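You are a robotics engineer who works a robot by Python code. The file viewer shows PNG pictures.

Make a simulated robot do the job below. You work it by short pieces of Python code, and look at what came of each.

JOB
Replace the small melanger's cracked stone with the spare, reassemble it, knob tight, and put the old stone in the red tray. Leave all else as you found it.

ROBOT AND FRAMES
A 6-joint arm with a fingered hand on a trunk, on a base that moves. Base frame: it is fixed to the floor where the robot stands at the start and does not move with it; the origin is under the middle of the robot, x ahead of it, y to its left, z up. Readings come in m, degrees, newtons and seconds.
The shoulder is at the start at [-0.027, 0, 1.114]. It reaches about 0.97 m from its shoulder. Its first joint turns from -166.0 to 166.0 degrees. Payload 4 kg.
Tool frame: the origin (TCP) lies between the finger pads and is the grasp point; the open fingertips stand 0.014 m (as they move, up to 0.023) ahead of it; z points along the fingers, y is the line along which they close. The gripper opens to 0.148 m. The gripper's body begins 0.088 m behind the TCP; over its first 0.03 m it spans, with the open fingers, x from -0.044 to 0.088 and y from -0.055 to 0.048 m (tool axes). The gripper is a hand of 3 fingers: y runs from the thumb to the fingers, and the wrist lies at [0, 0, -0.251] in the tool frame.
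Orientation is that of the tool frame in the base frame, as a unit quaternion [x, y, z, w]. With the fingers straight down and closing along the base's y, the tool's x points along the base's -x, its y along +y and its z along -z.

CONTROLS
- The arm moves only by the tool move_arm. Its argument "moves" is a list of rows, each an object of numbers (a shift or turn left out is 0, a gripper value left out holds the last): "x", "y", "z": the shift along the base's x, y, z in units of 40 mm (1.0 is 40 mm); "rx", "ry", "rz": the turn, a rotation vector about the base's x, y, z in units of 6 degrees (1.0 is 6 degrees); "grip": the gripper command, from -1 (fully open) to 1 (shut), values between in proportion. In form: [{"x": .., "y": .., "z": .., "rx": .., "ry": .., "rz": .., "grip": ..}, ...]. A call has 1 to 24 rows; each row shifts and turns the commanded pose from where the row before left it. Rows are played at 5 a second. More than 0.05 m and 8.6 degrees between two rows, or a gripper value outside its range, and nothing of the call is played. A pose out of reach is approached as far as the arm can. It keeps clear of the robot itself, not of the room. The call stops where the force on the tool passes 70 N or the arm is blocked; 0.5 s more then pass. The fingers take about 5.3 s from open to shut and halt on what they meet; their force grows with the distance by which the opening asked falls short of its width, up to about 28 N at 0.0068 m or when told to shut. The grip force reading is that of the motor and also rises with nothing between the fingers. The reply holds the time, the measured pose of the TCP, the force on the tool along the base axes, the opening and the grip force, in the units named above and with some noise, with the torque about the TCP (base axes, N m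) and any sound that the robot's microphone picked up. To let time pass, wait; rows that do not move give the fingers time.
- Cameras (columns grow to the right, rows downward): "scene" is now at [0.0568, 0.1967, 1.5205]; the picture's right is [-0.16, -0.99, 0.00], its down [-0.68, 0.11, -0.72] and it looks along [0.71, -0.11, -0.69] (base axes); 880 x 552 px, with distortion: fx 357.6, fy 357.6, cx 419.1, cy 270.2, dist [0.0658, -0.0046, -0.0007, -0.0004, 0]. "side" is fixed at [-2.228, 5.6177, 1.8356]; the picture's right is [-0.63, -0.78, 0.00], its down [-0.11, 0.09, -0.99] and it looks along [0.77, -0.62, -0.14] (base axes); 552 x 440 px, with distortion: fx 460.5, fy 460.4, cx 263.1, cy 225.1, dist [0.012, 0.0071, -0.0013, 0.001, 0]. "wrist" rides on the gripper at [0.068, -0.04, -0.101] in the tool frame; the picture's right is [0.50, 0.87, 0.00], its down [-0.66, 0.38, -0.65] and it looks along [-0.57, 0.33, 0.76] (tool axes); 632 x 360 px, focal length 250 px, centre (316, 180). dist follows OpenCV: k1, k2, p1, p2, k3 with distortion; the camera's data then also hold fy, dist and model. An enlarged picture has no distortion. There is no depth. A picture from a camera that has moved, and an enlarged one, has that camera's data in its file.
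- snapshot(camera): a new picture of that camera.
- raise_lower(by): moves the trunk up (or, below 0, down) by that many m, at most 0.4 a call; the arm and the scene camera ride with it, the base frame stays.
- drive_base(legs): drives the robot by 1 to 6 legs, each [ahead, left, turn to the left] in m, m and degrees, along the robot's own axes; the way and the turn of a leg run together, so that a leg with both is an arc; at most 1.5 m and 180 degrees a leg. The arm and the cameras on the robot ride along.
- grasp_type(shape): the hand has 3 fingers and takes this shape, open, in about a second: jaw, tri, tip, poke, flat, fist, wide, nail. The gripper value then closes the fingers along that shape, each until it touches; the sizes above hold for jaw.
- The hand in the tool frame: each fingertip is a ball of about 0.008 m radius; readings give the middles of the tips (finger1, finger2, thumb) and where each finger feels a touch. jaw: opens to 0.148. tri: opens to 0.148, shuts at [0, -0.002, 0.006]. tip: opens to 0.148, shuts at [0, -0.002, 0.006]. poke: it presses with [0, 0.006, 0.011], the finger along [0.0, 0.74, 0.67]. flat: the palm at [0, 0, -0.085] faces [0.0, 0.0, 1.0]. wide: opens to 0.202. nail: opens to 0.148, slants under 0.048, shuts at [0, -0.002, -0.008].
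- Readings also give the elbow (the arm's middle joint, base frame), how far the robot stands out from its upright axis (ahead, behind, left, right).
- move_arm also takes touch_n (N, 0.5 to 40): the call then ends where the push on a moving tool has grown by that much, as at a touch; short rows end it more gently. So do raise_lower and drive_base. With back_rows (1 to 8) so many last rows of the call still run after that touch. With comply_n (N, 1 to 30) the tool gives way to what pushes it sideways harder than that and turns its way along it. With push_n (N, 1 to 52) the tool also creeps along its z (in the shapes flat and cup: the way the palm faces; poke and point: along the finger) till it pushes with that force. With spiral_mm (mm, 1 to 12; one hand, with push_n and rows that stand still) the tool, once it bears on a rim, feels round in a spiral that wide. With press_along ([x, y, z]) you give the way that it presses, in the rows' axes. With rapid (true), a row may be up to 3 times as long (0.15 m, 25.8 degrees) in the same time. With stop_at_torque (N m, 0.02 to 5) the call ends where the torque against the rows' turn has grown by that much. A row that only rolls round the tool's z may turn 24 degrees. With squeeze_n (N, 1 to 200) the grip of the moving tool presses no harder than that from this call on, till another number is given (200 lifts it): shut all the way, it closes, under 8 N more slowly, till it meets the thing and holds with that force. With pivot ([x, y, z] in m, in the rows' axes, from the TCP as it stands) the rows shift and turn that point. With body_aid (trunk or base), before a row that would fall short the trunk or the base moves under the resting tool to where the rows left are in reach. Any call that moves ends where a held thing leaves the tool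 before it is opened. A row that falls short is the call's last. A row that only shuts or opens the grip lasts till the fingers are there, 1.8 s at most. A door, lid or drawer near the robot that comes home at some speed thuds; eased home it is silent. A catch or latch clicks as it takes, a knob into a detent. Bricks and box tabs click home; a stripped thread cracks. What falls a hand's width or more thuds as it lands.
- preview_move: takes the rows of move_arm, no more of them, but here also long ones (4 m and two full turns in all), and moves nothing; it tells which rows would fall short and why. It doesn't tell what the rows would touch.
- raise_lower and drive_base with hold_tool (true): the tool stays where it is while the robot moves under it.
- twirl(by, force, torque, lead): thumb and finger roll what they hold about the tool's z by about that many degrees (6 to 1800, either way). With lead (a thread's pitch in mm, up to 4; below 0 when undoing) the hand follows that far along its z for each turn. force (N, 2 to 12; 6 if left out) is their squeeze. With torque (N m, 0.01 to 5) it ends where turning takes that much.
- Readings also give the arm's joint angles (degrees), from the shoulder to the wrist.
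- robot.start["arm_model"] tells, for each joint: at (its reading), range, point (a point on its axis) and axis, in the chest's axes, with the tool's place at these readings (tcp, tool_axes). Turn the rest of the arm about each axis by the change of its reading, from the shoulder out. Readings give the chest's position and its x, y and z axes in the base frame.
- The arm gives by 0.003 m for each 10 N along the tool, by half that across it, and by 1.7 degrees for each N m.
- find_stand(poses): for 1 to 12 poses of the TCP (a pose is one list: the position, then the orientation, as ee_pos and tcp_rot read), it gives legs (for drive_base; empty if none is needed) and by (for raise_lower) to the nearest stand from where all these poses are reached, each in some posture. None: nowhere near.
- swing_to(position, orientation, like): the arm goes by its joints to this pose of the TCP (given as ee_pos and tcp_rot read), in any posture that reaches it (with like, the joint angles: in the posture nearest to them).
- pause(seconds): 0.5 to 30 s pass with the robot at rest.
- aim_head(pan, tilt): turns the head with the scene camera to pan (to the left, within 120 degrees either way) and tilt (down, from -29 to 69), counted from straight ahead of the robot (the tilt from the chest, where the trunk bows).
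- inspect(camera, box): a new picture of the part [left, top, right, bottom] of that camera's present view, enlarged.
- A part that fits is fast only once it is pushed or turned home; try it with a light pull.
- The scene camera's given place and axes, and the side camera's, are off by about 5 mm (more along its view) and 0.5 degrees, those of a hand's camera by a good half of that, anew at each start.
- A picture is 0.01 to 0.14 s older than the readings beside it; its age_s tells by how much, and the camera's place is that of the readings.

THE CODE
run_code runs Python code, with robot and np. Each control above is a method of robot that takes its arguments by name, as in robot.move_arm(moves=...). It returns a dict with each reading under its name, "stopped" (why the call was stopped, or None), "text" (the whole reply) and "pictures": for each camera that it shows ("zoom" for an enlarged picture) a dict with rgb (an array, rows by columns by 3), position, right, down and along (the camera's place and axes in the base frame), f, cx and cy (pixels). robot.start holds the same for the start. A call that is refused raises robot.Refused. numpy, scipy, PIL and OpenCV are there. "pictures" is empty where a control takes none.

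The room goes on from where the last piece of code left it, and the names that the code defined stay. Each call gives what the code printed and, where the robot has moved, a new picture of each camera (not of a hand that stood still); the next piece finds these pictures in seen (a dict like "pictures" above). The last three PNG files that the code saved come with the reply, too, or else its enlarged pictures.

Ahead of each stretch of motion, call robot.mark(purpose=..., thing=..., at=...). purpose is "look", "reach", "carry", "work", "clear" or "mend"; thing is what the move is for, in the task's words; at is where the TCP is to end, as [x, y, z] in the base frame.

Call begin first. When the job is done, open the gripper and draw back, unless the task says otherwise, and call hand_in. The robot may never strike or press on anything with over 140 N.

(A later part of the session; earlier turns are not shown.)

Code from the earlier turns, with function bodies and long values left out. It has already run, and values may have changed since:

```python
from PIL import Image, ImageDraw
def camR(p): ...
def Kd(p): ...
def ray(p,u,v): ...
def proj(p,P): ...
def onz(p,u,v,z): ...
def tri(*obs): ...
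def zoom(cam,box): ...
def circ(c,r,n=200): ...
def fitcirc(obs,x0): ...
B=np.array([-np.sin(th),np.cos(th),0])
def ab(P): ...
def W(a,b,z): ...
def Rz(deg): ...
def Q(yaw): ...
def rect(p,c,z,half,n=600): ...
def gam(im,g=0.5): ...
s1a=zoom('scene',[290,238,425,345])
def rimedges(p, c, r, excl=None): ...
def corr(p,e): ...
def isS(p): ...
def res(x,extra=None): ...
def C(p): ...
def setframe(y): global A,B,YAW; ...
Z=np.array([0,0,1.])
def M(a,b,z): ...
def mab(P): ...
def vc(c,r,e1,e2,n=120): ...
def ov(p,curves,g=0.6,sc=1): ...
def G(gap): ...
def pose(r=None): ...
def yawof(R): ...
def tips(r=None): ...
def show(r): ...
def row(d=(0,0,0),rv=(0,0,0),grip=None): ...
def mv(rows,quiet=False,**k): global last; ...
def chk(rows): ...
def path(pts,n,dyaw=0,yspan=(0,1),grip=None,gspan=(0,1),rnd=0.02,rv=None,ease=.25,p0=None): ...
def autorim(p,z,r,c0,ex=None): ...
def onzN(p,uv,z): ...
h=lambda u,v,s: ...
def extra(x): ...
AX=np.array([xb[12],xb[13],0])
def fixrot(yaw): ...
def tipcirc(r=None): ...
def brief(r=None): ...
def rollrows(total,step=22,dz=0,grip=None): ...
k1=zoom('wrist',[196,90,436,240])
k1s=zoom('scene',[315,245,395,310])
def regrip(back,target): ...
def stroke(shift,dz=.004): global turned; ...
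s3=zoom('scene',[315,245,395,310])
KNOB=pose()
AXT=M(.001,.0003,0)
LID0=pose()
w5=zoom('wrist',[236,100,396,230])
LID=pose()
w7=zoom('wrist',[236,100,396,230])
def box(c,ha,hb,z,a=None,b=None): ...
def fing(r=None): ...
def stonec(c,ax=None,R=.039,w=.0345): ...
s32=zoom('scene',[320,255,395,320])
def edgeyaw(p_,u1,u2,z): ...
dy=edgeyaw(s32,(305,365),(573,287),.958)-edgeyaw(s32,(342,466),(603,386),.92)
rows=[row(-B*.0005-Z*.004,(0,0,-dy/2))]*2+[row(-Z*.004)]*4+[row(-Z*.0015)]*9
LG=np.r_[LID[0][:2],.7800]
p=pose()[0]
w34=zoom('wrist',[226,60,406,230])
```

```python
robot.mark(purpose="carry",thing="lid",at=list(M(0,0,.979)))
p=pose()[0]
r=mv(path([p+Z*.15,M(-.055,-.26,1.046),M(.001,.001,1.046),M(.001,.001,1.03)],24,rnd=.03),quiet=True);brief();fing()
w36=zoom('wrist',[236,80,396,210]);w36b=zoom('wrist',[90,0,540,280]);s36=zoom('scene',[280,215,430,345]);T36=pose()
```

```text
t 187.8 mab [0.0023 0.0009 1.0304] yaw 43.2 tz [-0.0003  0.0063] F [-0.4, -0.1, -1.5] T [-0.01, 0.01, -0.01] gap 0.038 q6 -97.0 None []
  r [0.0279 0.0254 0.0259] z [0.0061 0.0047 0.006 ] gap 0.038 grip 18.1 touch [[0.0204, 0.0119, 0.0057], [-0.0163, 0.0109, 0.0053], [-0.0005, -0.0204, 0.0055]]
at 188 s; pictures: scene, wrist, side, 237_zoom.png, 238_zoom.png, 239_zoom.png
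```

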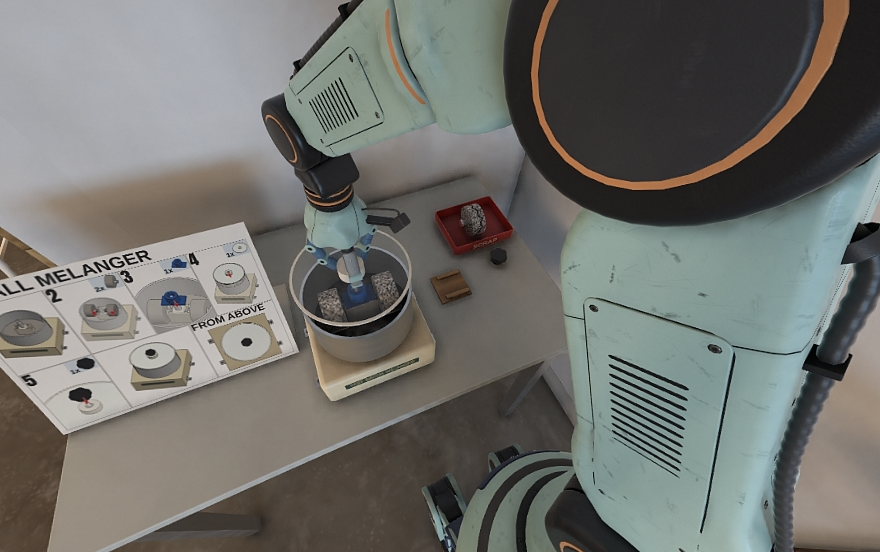

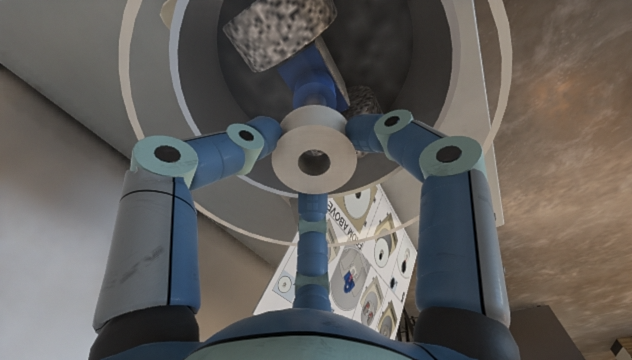

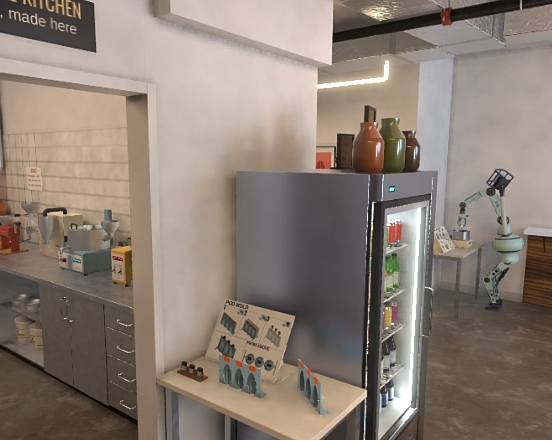

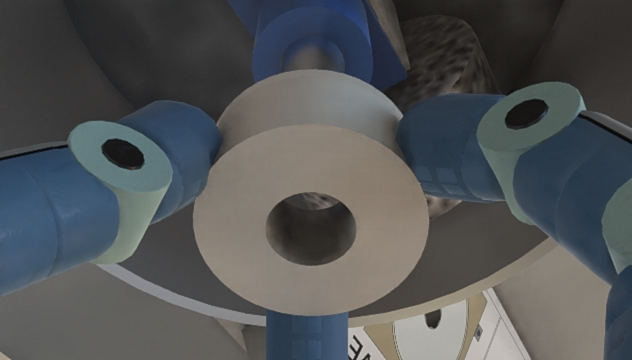

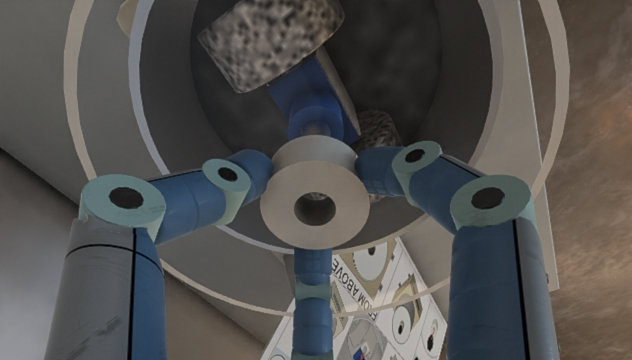

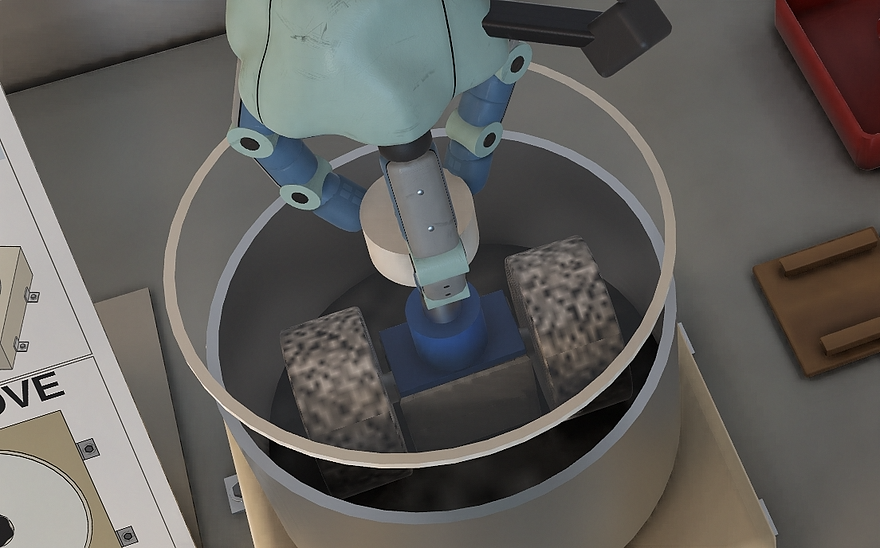

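```python
hc=onz(C(w36),311,229,pose()[0][2]-.0028);ref=onz(C(w5),306,187,.9762);d=(ref-hc)*[1,1,0];print(mab(hc),mab(ref),d)
o,i,c=autorim(s36,pose()[0][2]-.0028-.019,.101,hc,lambda u,v:215<u<530 and v<160);print('scene ring',mab(c))
assert np.linalg.norm(d)<.004
rows=[row(d/2-Z*.002)]*2+[row(-Z*.005)]*7+[row(-Z*.003)]*2+[row(-Z*.0015)]*9
r=mv(rows,quiet=True,touch_n=5);brief();fing()
w37=zoom('wrist',[236,100,396,230]);s37=zoom('scene',[290,238,425,345])
```

```text
[-0.0004 -0.0013  1.0276] [0.0014 0.0002 0.9762] [ 0.0013  0.0018 -0.    ]
scene ring [-0.0009  0.0003  1.0086]
t 190.5 mab [ 0.0015 -0.0006  0.9913] yaw 43.2 tz [-0.0033  0.003 ] F [-2.9, -2.9, -2.2] T [-0.01, 0.05, 0.03] gap 0.0385 q6 -96.9 stopped in row 11: the force on the tool changed by as much as was asked; the commanded pose now lies on the row's line, as far along as the tool got []
  r [0.0278 0.0254 0.0259] z [0.005  0.0053 0.006 ] gap 0.0385 grip 17.9 touch [[0.0202, 0.0107, 0.0053], [-0.0174, 0.0112, 0.0045], [-0.0003, -0.0205, 0.0066]]
at 190 s; pictures: scene, wrist, side, 242_zoom.png, 243_zoom.png
```

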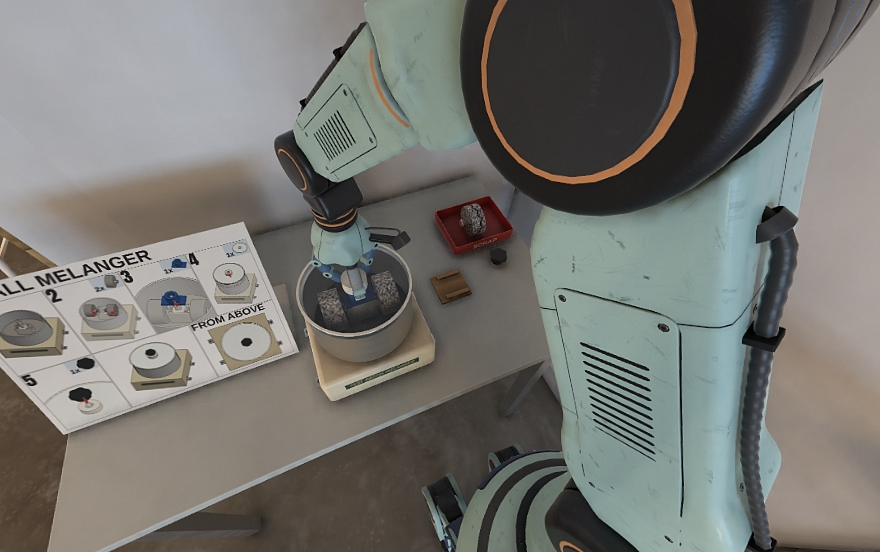

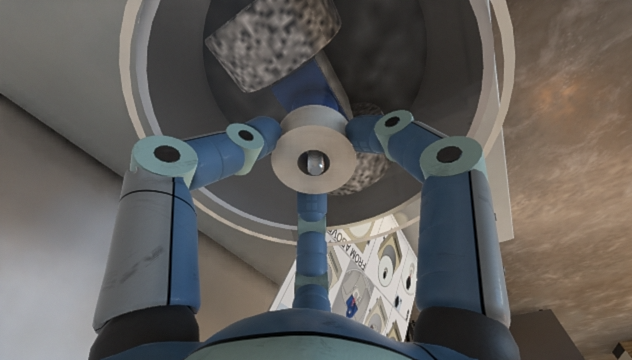

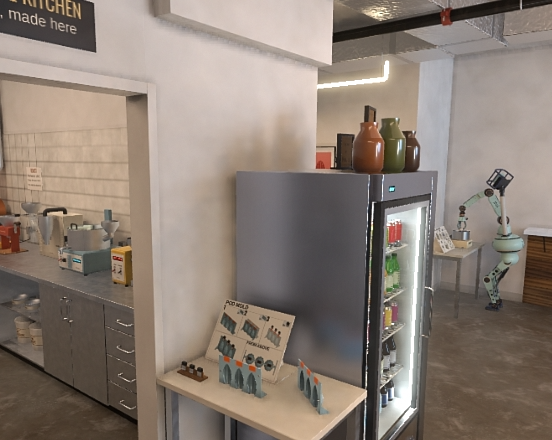

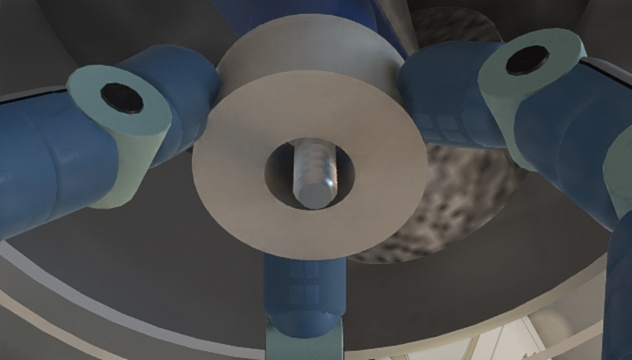

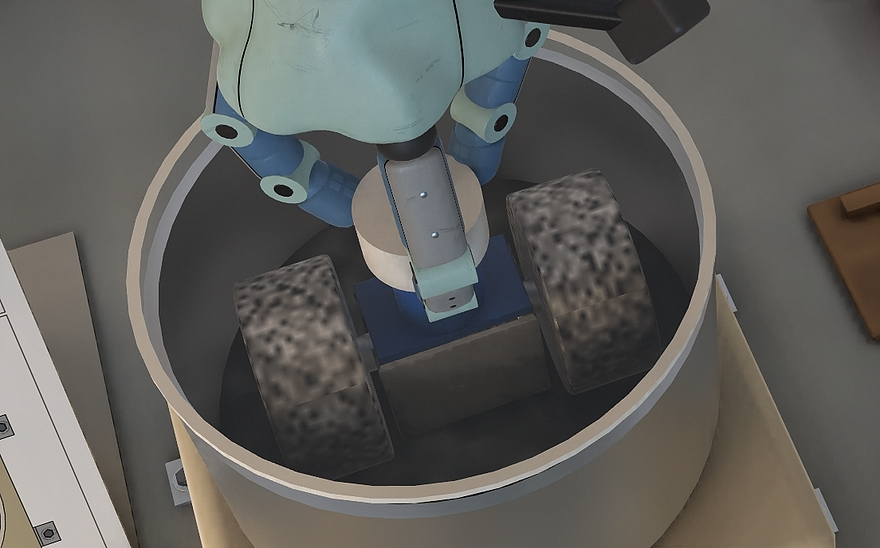

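```python
rows=[row((-.0006,-.0005,-.001))]*2+[row(-Z*.0015)]*11
r=mv(rows,quiet=True,touch_n=6);brief();fing()
w38=zoom('wrist',[236,100,396,230]);s38=zoom('scene',[290,238,425,345])
```

```text
t 193.1 mab [0.0031 0.0011 0.981 ] yaw 43.1 tz [-0.0015  0.0037] F [-1.3, -2.2, 1.3] T [-0.05, -0.05, -0.03] gap 0.039 q6 -96.5 stopped in row 11: the force on the tool changed by as much as was asked; the commanded pose now lies on the row's line, as far along as the tool got []
  r [0.0278 0.0254 0.0259] z [0.005  0.0053 0.006 ] gap 0.039 grip 17.7 touch [[0.0191, 0.0116, 0.005], [-0.0173, 0.0112, 0.005], [-0.0005, -0.0222, 0.0064]]
at 193 s; pictures: scene, wrist, side, 246_zoom.png, 247_zoom.png
```

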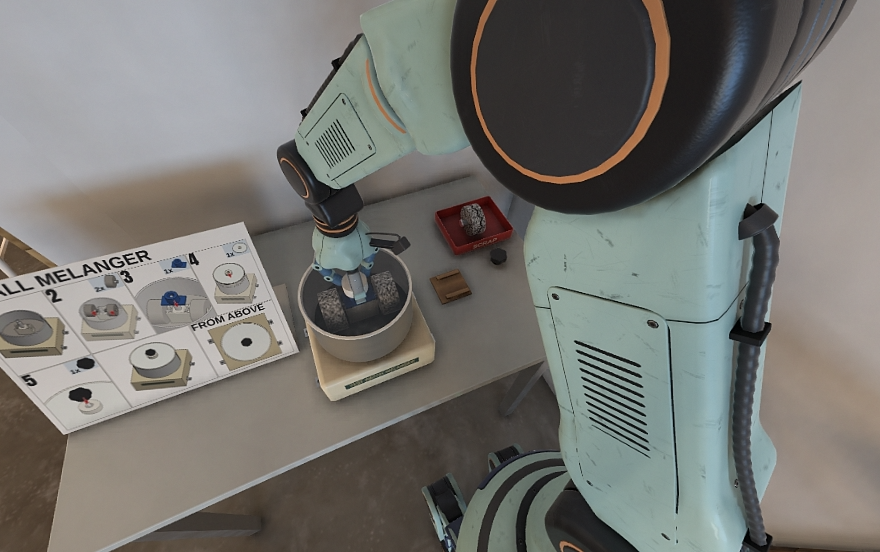

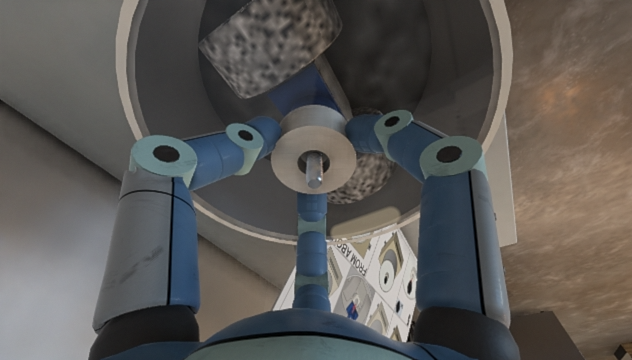

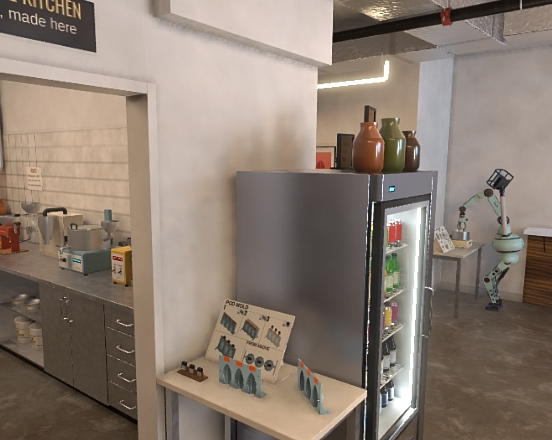

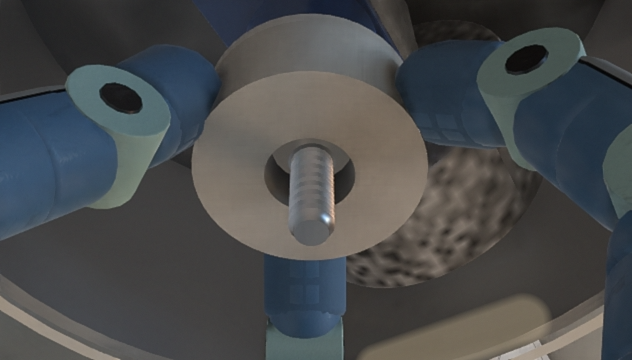

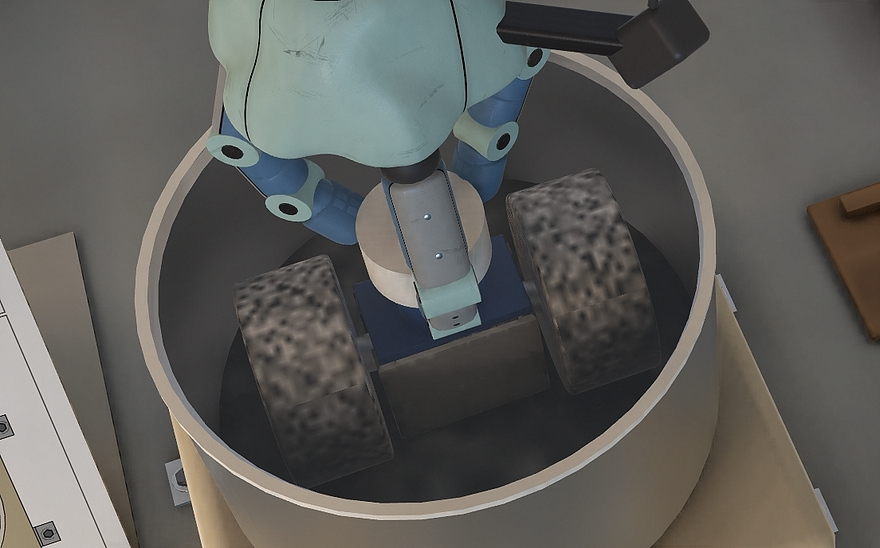

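```python
robot.mark(purpose="clear",thing="lid",at=list(pose()[0]+Z*.06))
r=mv([row((-.0003,-.0004,0),grip=G(.04)),row(grip=G(.058))],quiet=True);brief();fing()
KG=np.r_[KNOB[0][:2],.7785]
robot.mark(purpose="reach",thing="knob",at=list(KG))
p=pose()[0]
r=mv(path([p+Z*.058,M(.04,-.2,1.03),KG+Z*.11,KG+Z*.025],22,rv=fixrot(47.4),yspan=(.15,.85),rnd=.02),quiet=True);brief();fing()
w39=zoom('wrist',[236,70,396,200]);s39=zoom('scene',[315,245,395,310]);s39b=zoom('scene',[290,238,425,345])
Image.fromarray(np.vstack([s3['rgb'],s39['rgb']])).save('a.png')
Image.fromarray(gam(rect(C(w39),KG,.7805,0.03))).save('k.png')
Image.fromarray(np.vstack([s1a['rgb'],s39b['rgb']])).save('b.png')
```

```text
t 194.2 mab [0.0023 0.0001 0.9803] yaw 43.1 tz [-0.0022  0.0056] F [1.3, -0.3, -0.6] T [-0.02, -0.01, 0.02] gap 0.0594 q6 -96.7 None []
  r [0.0369 0.0372 0.0377] z [0.0059 0.0063 0.0057] gap 0.0594 grip 0.1 touch None
t 199.1 mab [ 0.0785 -0.3718  0.8043] yaw 47.4 tz [0.001  0.0026] F [-0.6, 0.5, 0.7] T [-0.01, -0.02, 0.01] gap 0.0594 q6 -151.1 None []
  r [0.0369 0.0372 0.0376] z [0.0059 0.0063 0.0065] gap 0.0594 grip 0.1 touch None
at 199 s; pictures: scene, wrist, side, a.png, k.png, b.png
```

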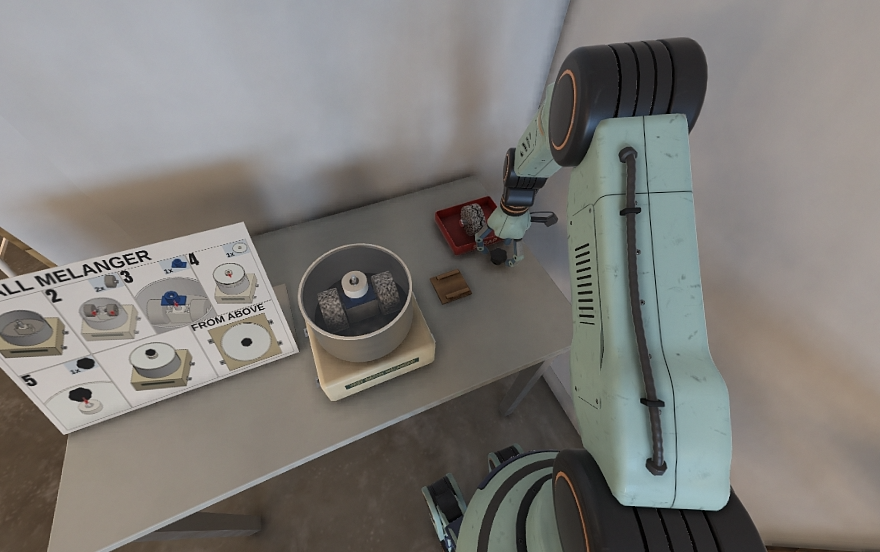

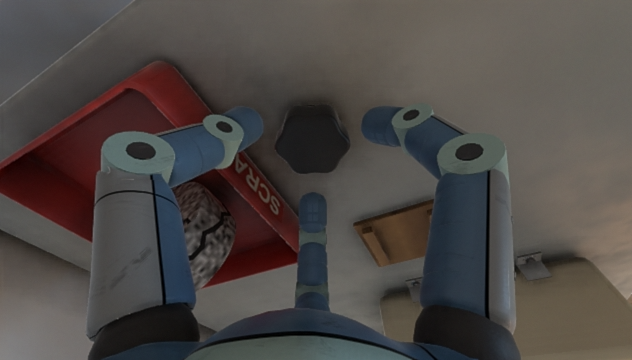

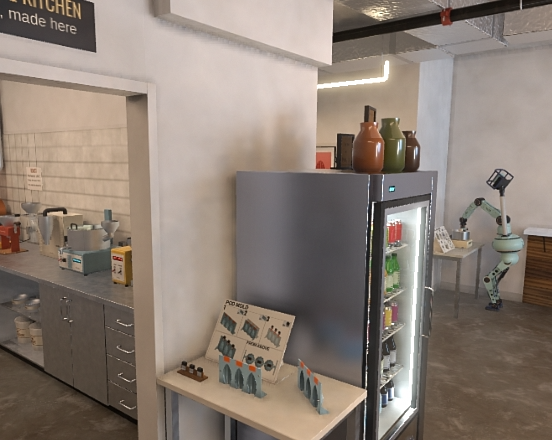

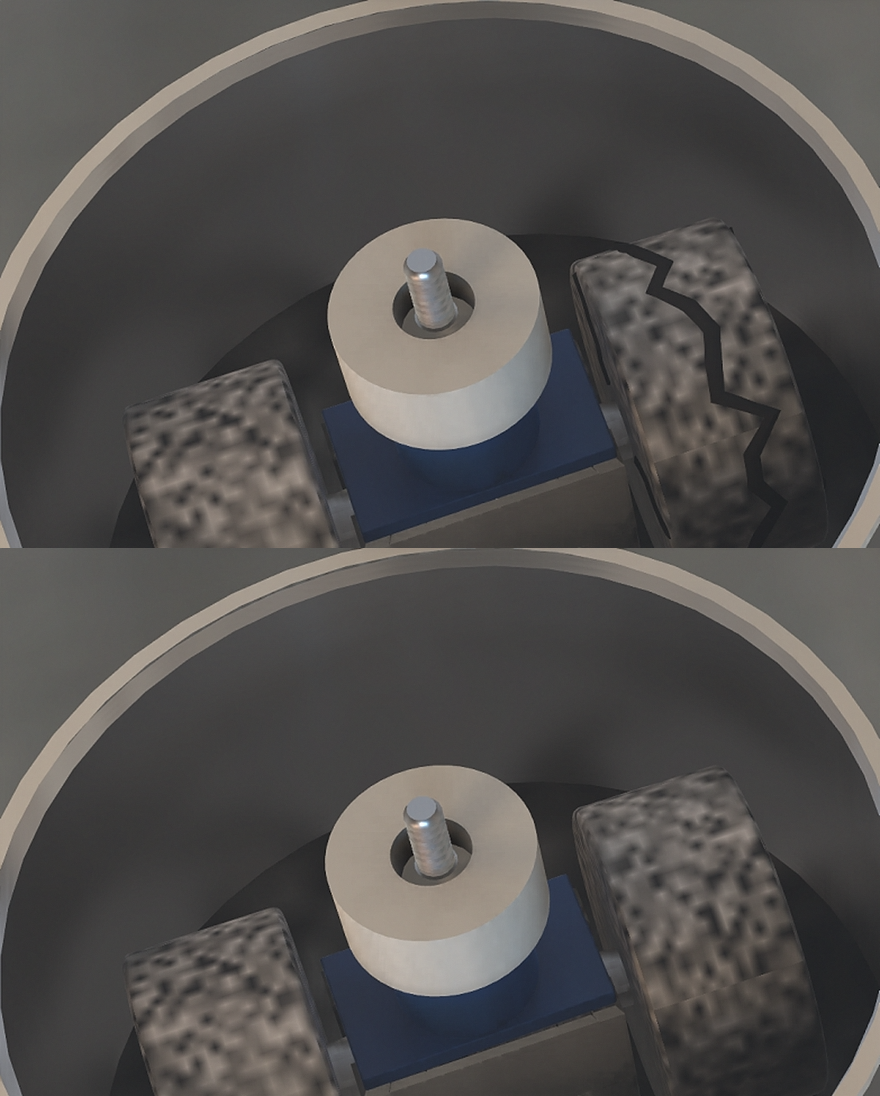

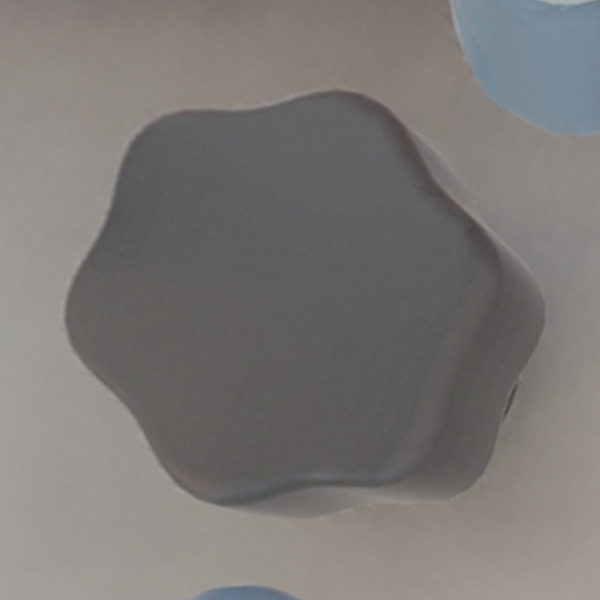

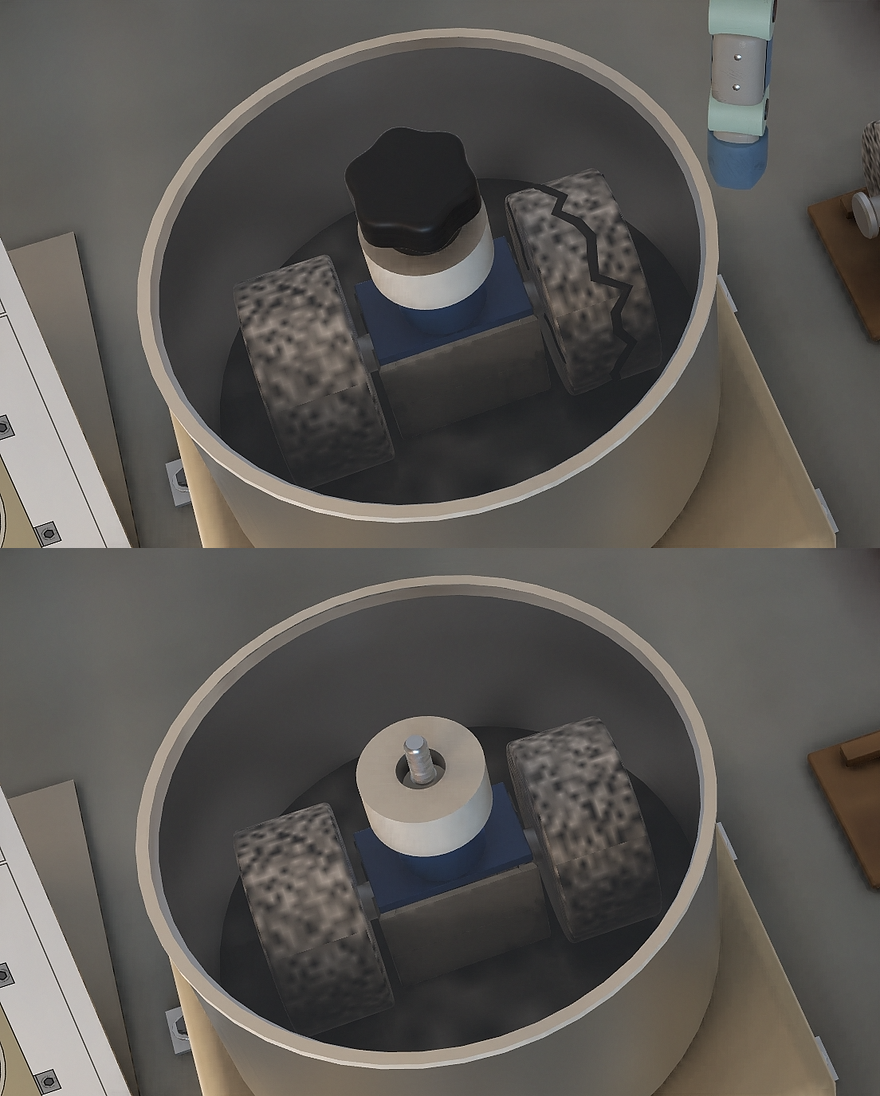

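```python
r=mv(path([KG+B*.001],5,grip=(G(.058),G(.052)),rv=(0,0,4))+[row(grip=1),row(),row()],quiet=True,squeeze_n=200);brief();fing()
w40=zoom('wrist',[196,90,436,240]);KZ=pose()[0][2]
robot.mark(purpose="carry",thing="knob",at=list(AXT+Z*1.005))
if .034<r['finger_gap']<.046 and r['grasp_force']>8:
    p=pose()[0]
    r=mv(path([p+Z*.11,M(.04,-.2,1.04),AXT+Z*1.05,AXT+Z*1.024],24,rv=fixrot(107.3),yspan=(.2,.95),rnd=.025),quiet=True);brief();fing()
w41=zoom('wrist',[196,90,436,240]);s41=zoom('scene',[315,245,395,310]);T41=pose()
```

```text
t 202.0 mab [ 0.0801 -0.371   0.7774] yaw 51.2 tz [0.0054 0.0026] F [0.04, -0.11, 0.17] T [0.0, -0.01, -0.04] gap 0.0326 q6 -155.0 None []
  r [0.0171 0.0187 0.017 ] z [0.003  0.0023 0.0031] gap 0.0326 grip 27.1 touch [[0.0138, 0.006, 0.0009], [-0.014, 0.0078, 0.0016], [0.0011, -0.0139, -0.0008]]
at 202 s; pictures: scene, wrist, side, 256_zoom.png, 257_zoom.png, 258_zoom.png
```

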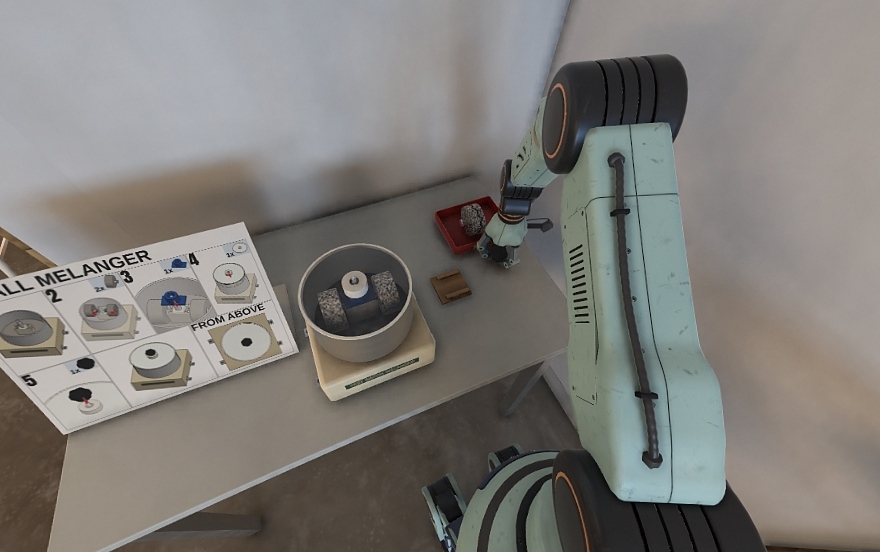

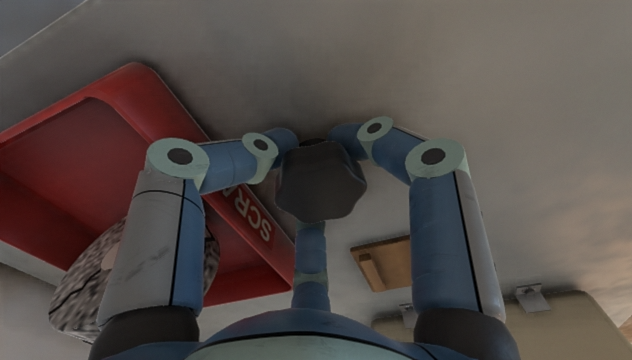

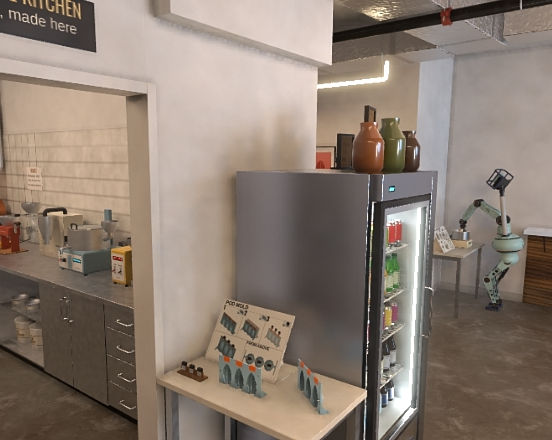

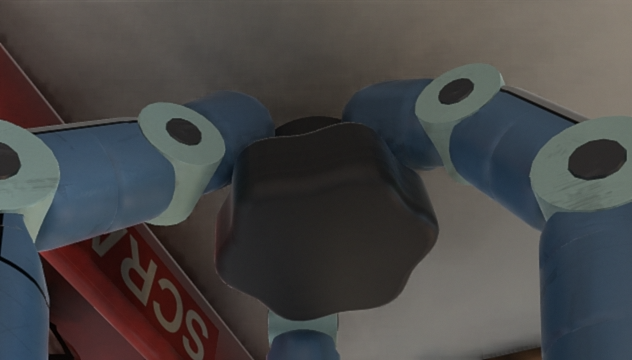

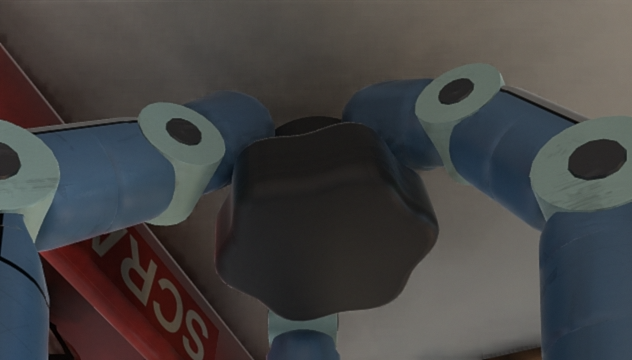

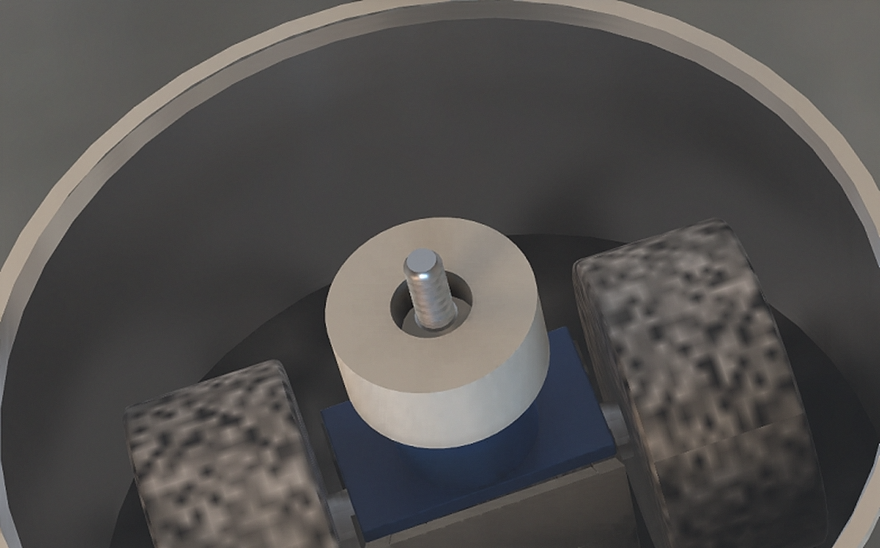

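```python
_=zoom('scene',[465,220,535,280])
robot.mark(purpose="mend",thing="knob",at=list(pose()[0]+Z*.006))
r=mv([row(grip=G(g)) for g in(.026,.030,.030,.0335,.0335,.037,.037,.0405,.0405,.044,.044,.048,.054,.054)],quiet=True);brief();fing()
w42=zoom('wrist',[196,90,436,240]);s42=zoom('scene',[465,220,535,280])
```

```text
t 205.7 mab [ 0.0801 -0.371   0.7775] yaw 51.2 tz [0.0054 0.0026] F [0.02, 0.01, -0.24] T [-0.01, -0.01, 0.01] gap 0.0542 q6 -155.0 None []
  r [0.0344 0.0349 0.0355] z [0.0052 0.0054 0.0059] gap 0.0542 grip 0.0 touch None
at 206 s; pictures: scene, wrist, side, 260_zoom.png, 262_zoom.png, 263_zoom.png
```

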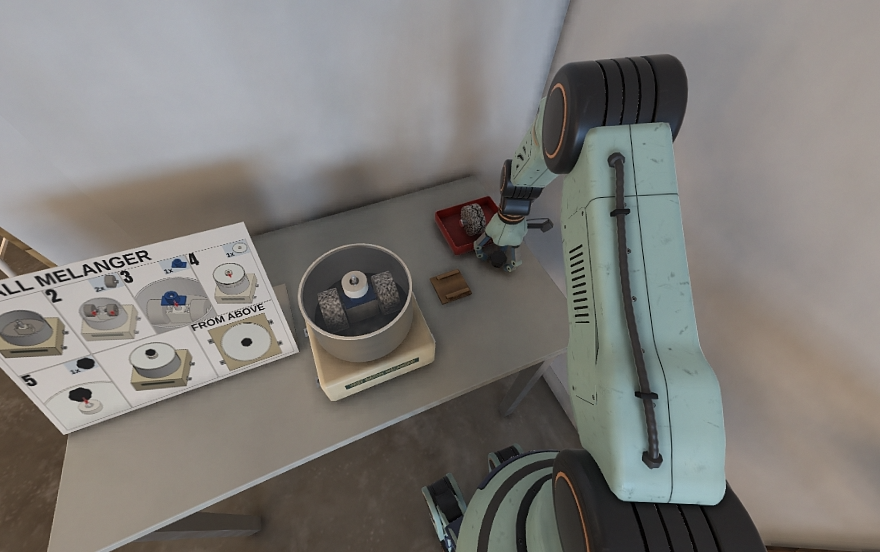

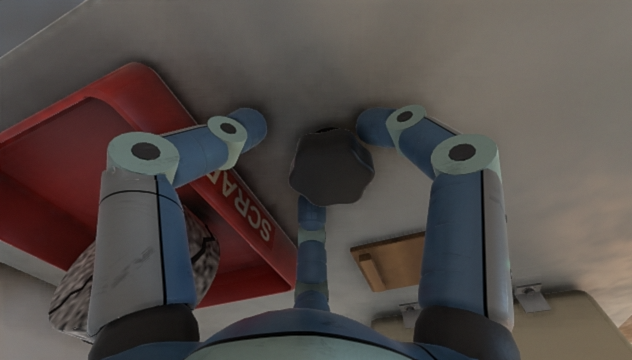

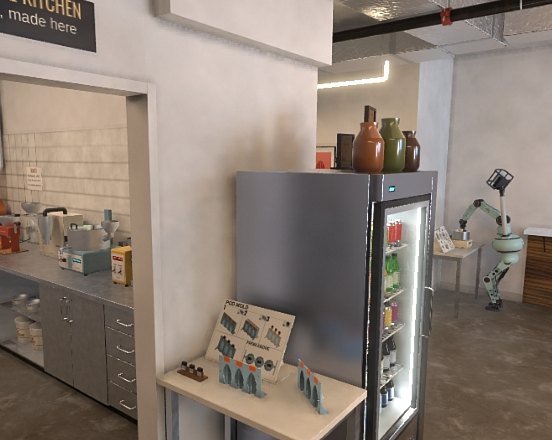

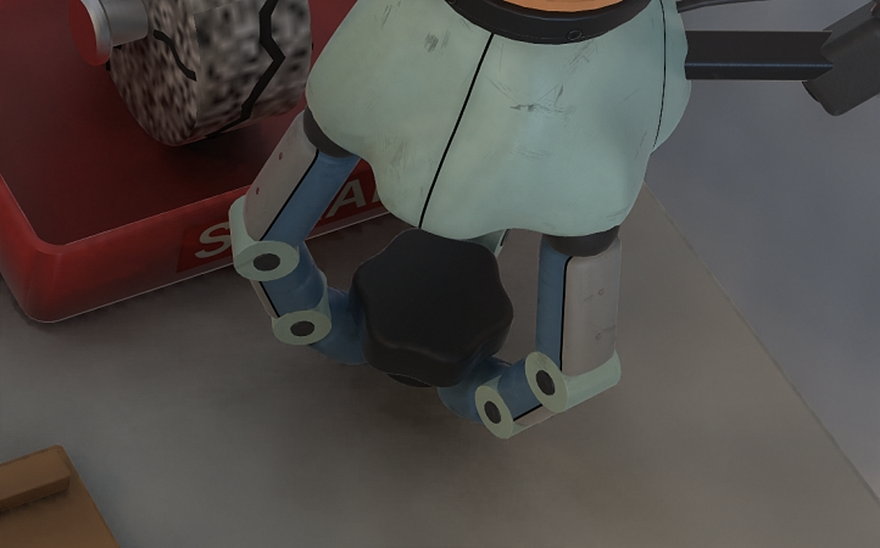

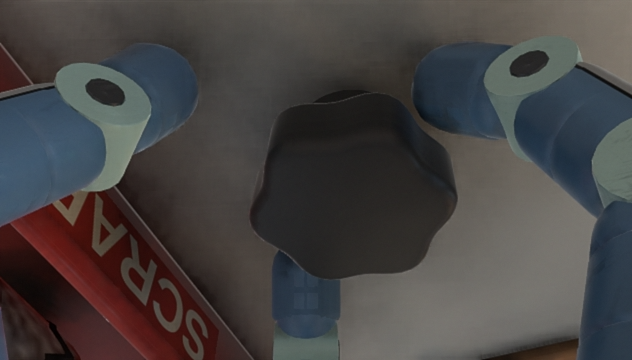

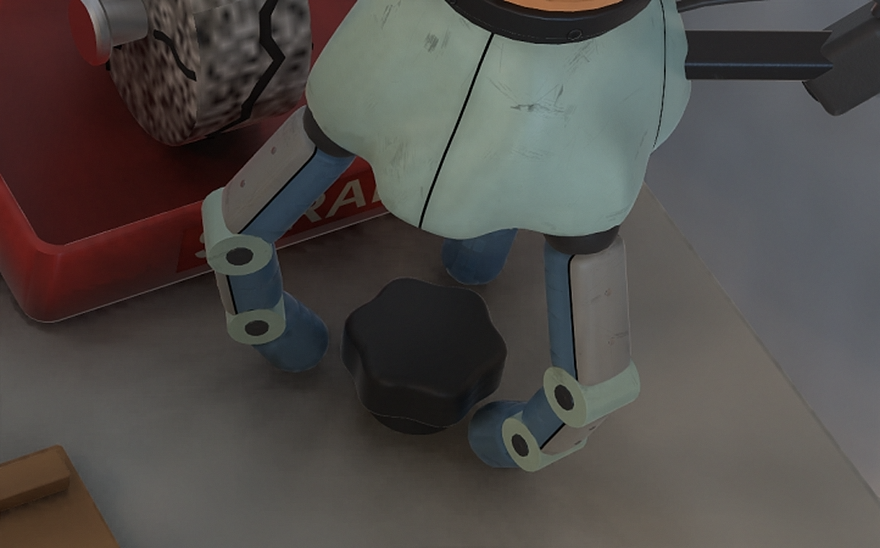

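```python
K,e=tri((C(w42),354,207),(C(s42),425,337));print(mab(K),e)
for z in(.7805,.783):print(mab(onz(C(w42),354,207,z)),mab(onz(C(s42),425,337,z)))
# reference: first, well-centred grip (TCP z 1.0035, knob top 1.004)
print('ref',mab(onz(C(k1),310,188,1.0042)))
Image.fromarray(np.hstack([gam(rect(C(w42),K,K[2],0.03)),gam(rect(C(s42),K,K[2],0.03))])).save('k.png')
```

```text
[ 0.0727 -0.3641  0.7791] [0.0003, 0.0003]
[ 0.0727 -0.3651  0.7805] [ 0.0716 -0.3634  0.7805]
[ 0.0721 -0.3671  0.783 ] [ 0.0701 -0.3621  0.783 ]
ref [ 0.0006 -0.0004  1.0042]
at 206 s; pictures: k.png
```

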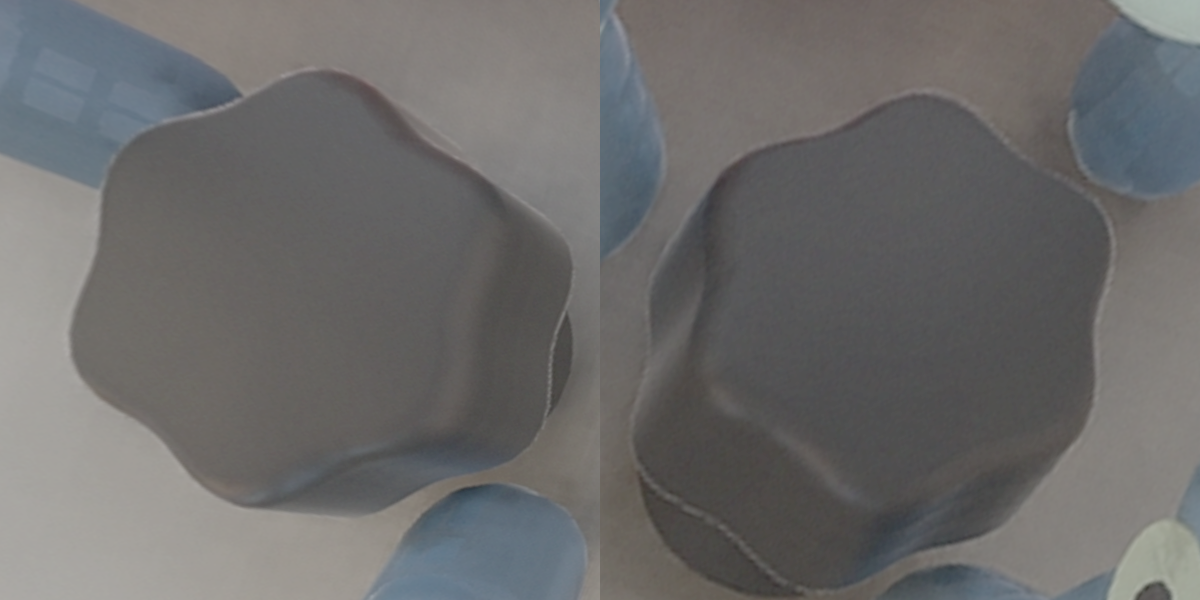

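```python
KG=M(.0733,-.3635,.7825)
robot.mark(purpose="mend",thing="knob",at=list(KG))
r=mv(path([KG],4,rv=fixrot(62.3))+[row(grip=1),row(),row()],quiet=True,squeeze_n=13);brief();fing()
w43=zoom('wrist',[196,90,436,240]);s43=zoom('scene',[465,220,535,280]);KZ=pose()[0][2]
```

```text
t 208.4 mab [ 0.0728 -0.3619  0.7835] yaw 62.4 tz [-0.0031 -0.0065] F [0.05, -0.24, -0.04] T [0.0, 0.01, 0.02] gap 0.0372 q6 -164.8 None []
  r [0.0265 0.0253 0.0263] z [0.0059 0.0065 0.0057] gap 0.0372 grip 8.9 touch [[0.0189, 0.0093, 0.0055], [-0.016, 0.0107, 0.0064], [0.0007, -0.0205, 0.0058]]
at 208 s; pictures: scene, wrist, side, 266_zoom.png, 267_zoom.png
```

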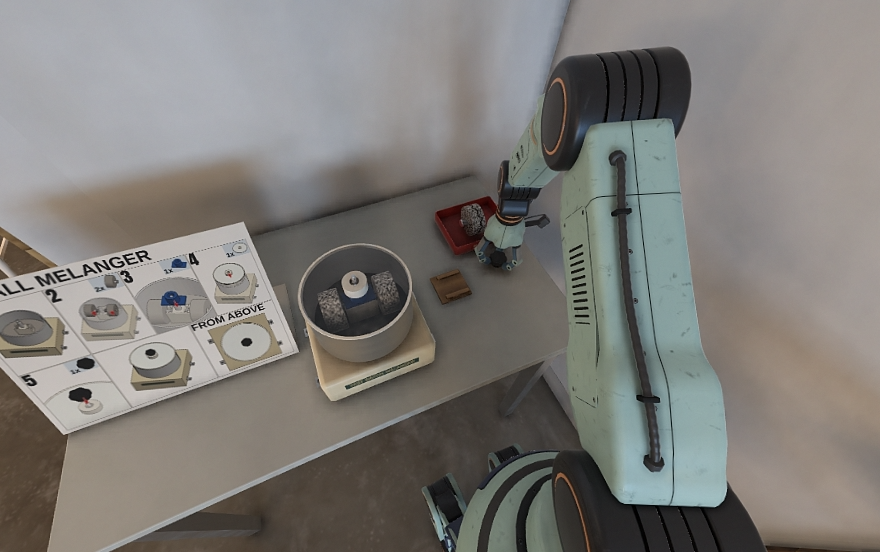

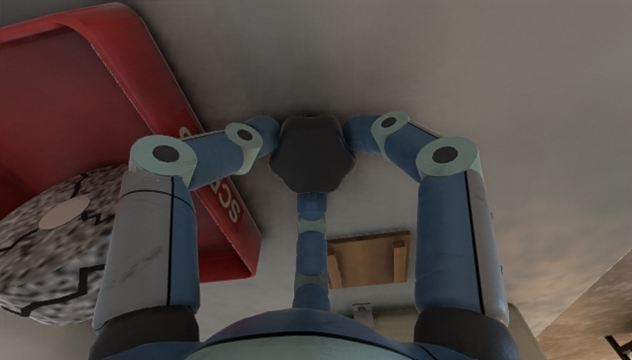

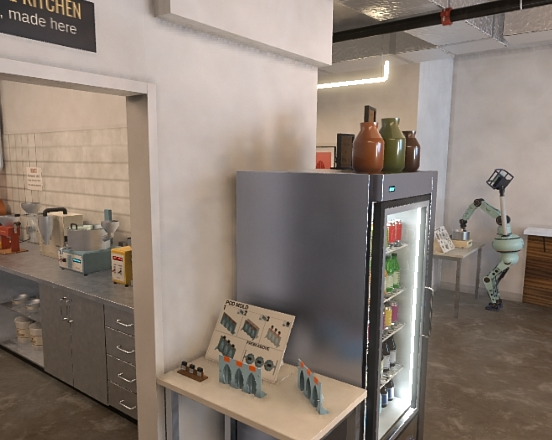

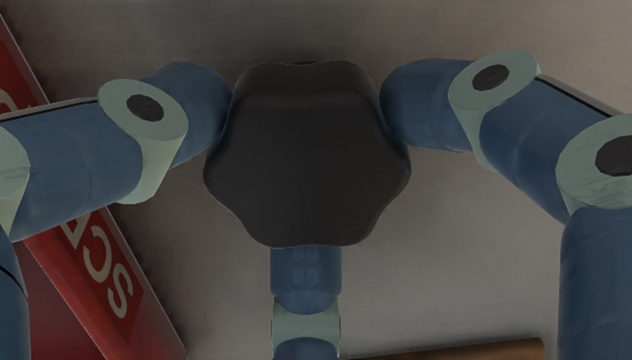

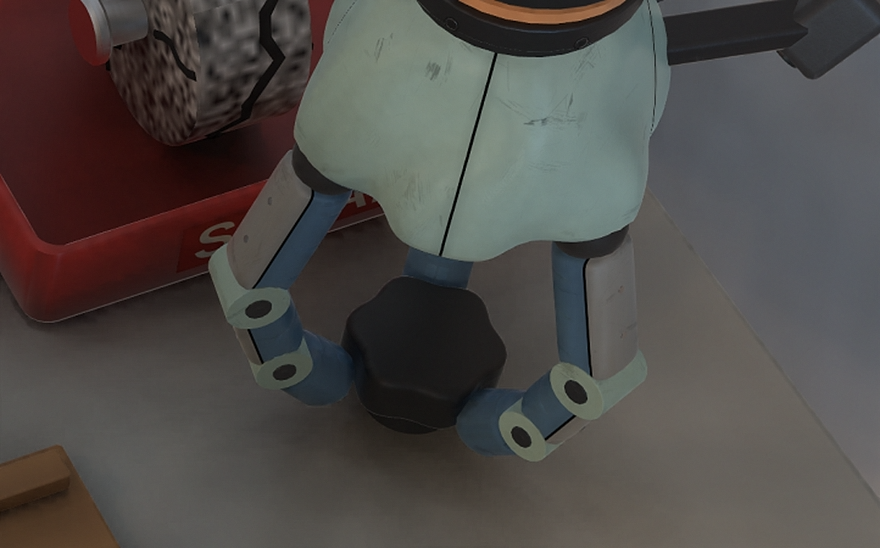

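```python
robot.mark(purpose="carry",thing="knob",at=list(AXT+Z*1.011))
p=pose()[0]
r=mv(path([p+Z*.11,M(.04,-.2,1.045),AXT+Z*1.056,AXT+Z*1.029],24,rv=fixrot(110),yspan=(.25,.95),rnd=.025),quiet=True);brief();fing()
w44=zoom('wrist',[196,90,436,240]);s44=zoom('scene',[315,245,395,310]);T44=pose()
zt=pose()[0][2]-.003
cur=[circ(M(0,0,zt),.022),circ(M(0,0,zt-.015),.022),circ(M(0,0,zt-.0268),.0125),circ(M(0,0,.992),.003),circ(M(0,0,.9762),.022)]
ov(w44,cur,sc=2,g=.5).save('a.png');ov(s44,cur,sc=1.5,g=.5).save('b.png')
Image.fromarray(np.vstack([np.hstack([gam(rect(C(w44),AX,zt,0.03)),gam(rect(C(s44),AX,zt,0.03))]),np.hstack([gam(rect(C(k1),AX,1.0042,0.03)),gam(rect(C(k1s),AX,1.0042,0.03))])])).save('k.png')
```

```text
t 213.6 mab [ 0.0012 -0.0012  1.0288] yaw 110.1 tz [0.0007 0.0044] F [0.5, -0.8, -0.6] T [0.0, -0.03, -0.01] gap 0.0372 q6 -163.9 None []
  r [0.0265 0.0253 0.0263] z [0.0059 0.0065 0.0057] gap 0.0372 grip 9.4 touch [[0.0203, 0.0101, 0.006], [-0.0173, 0.0112, 0.0061], [0.0014, -0.021, 0.0059]]
at 214 s; pictures: scene, wrist, side, a.png, b.png, k.png
```

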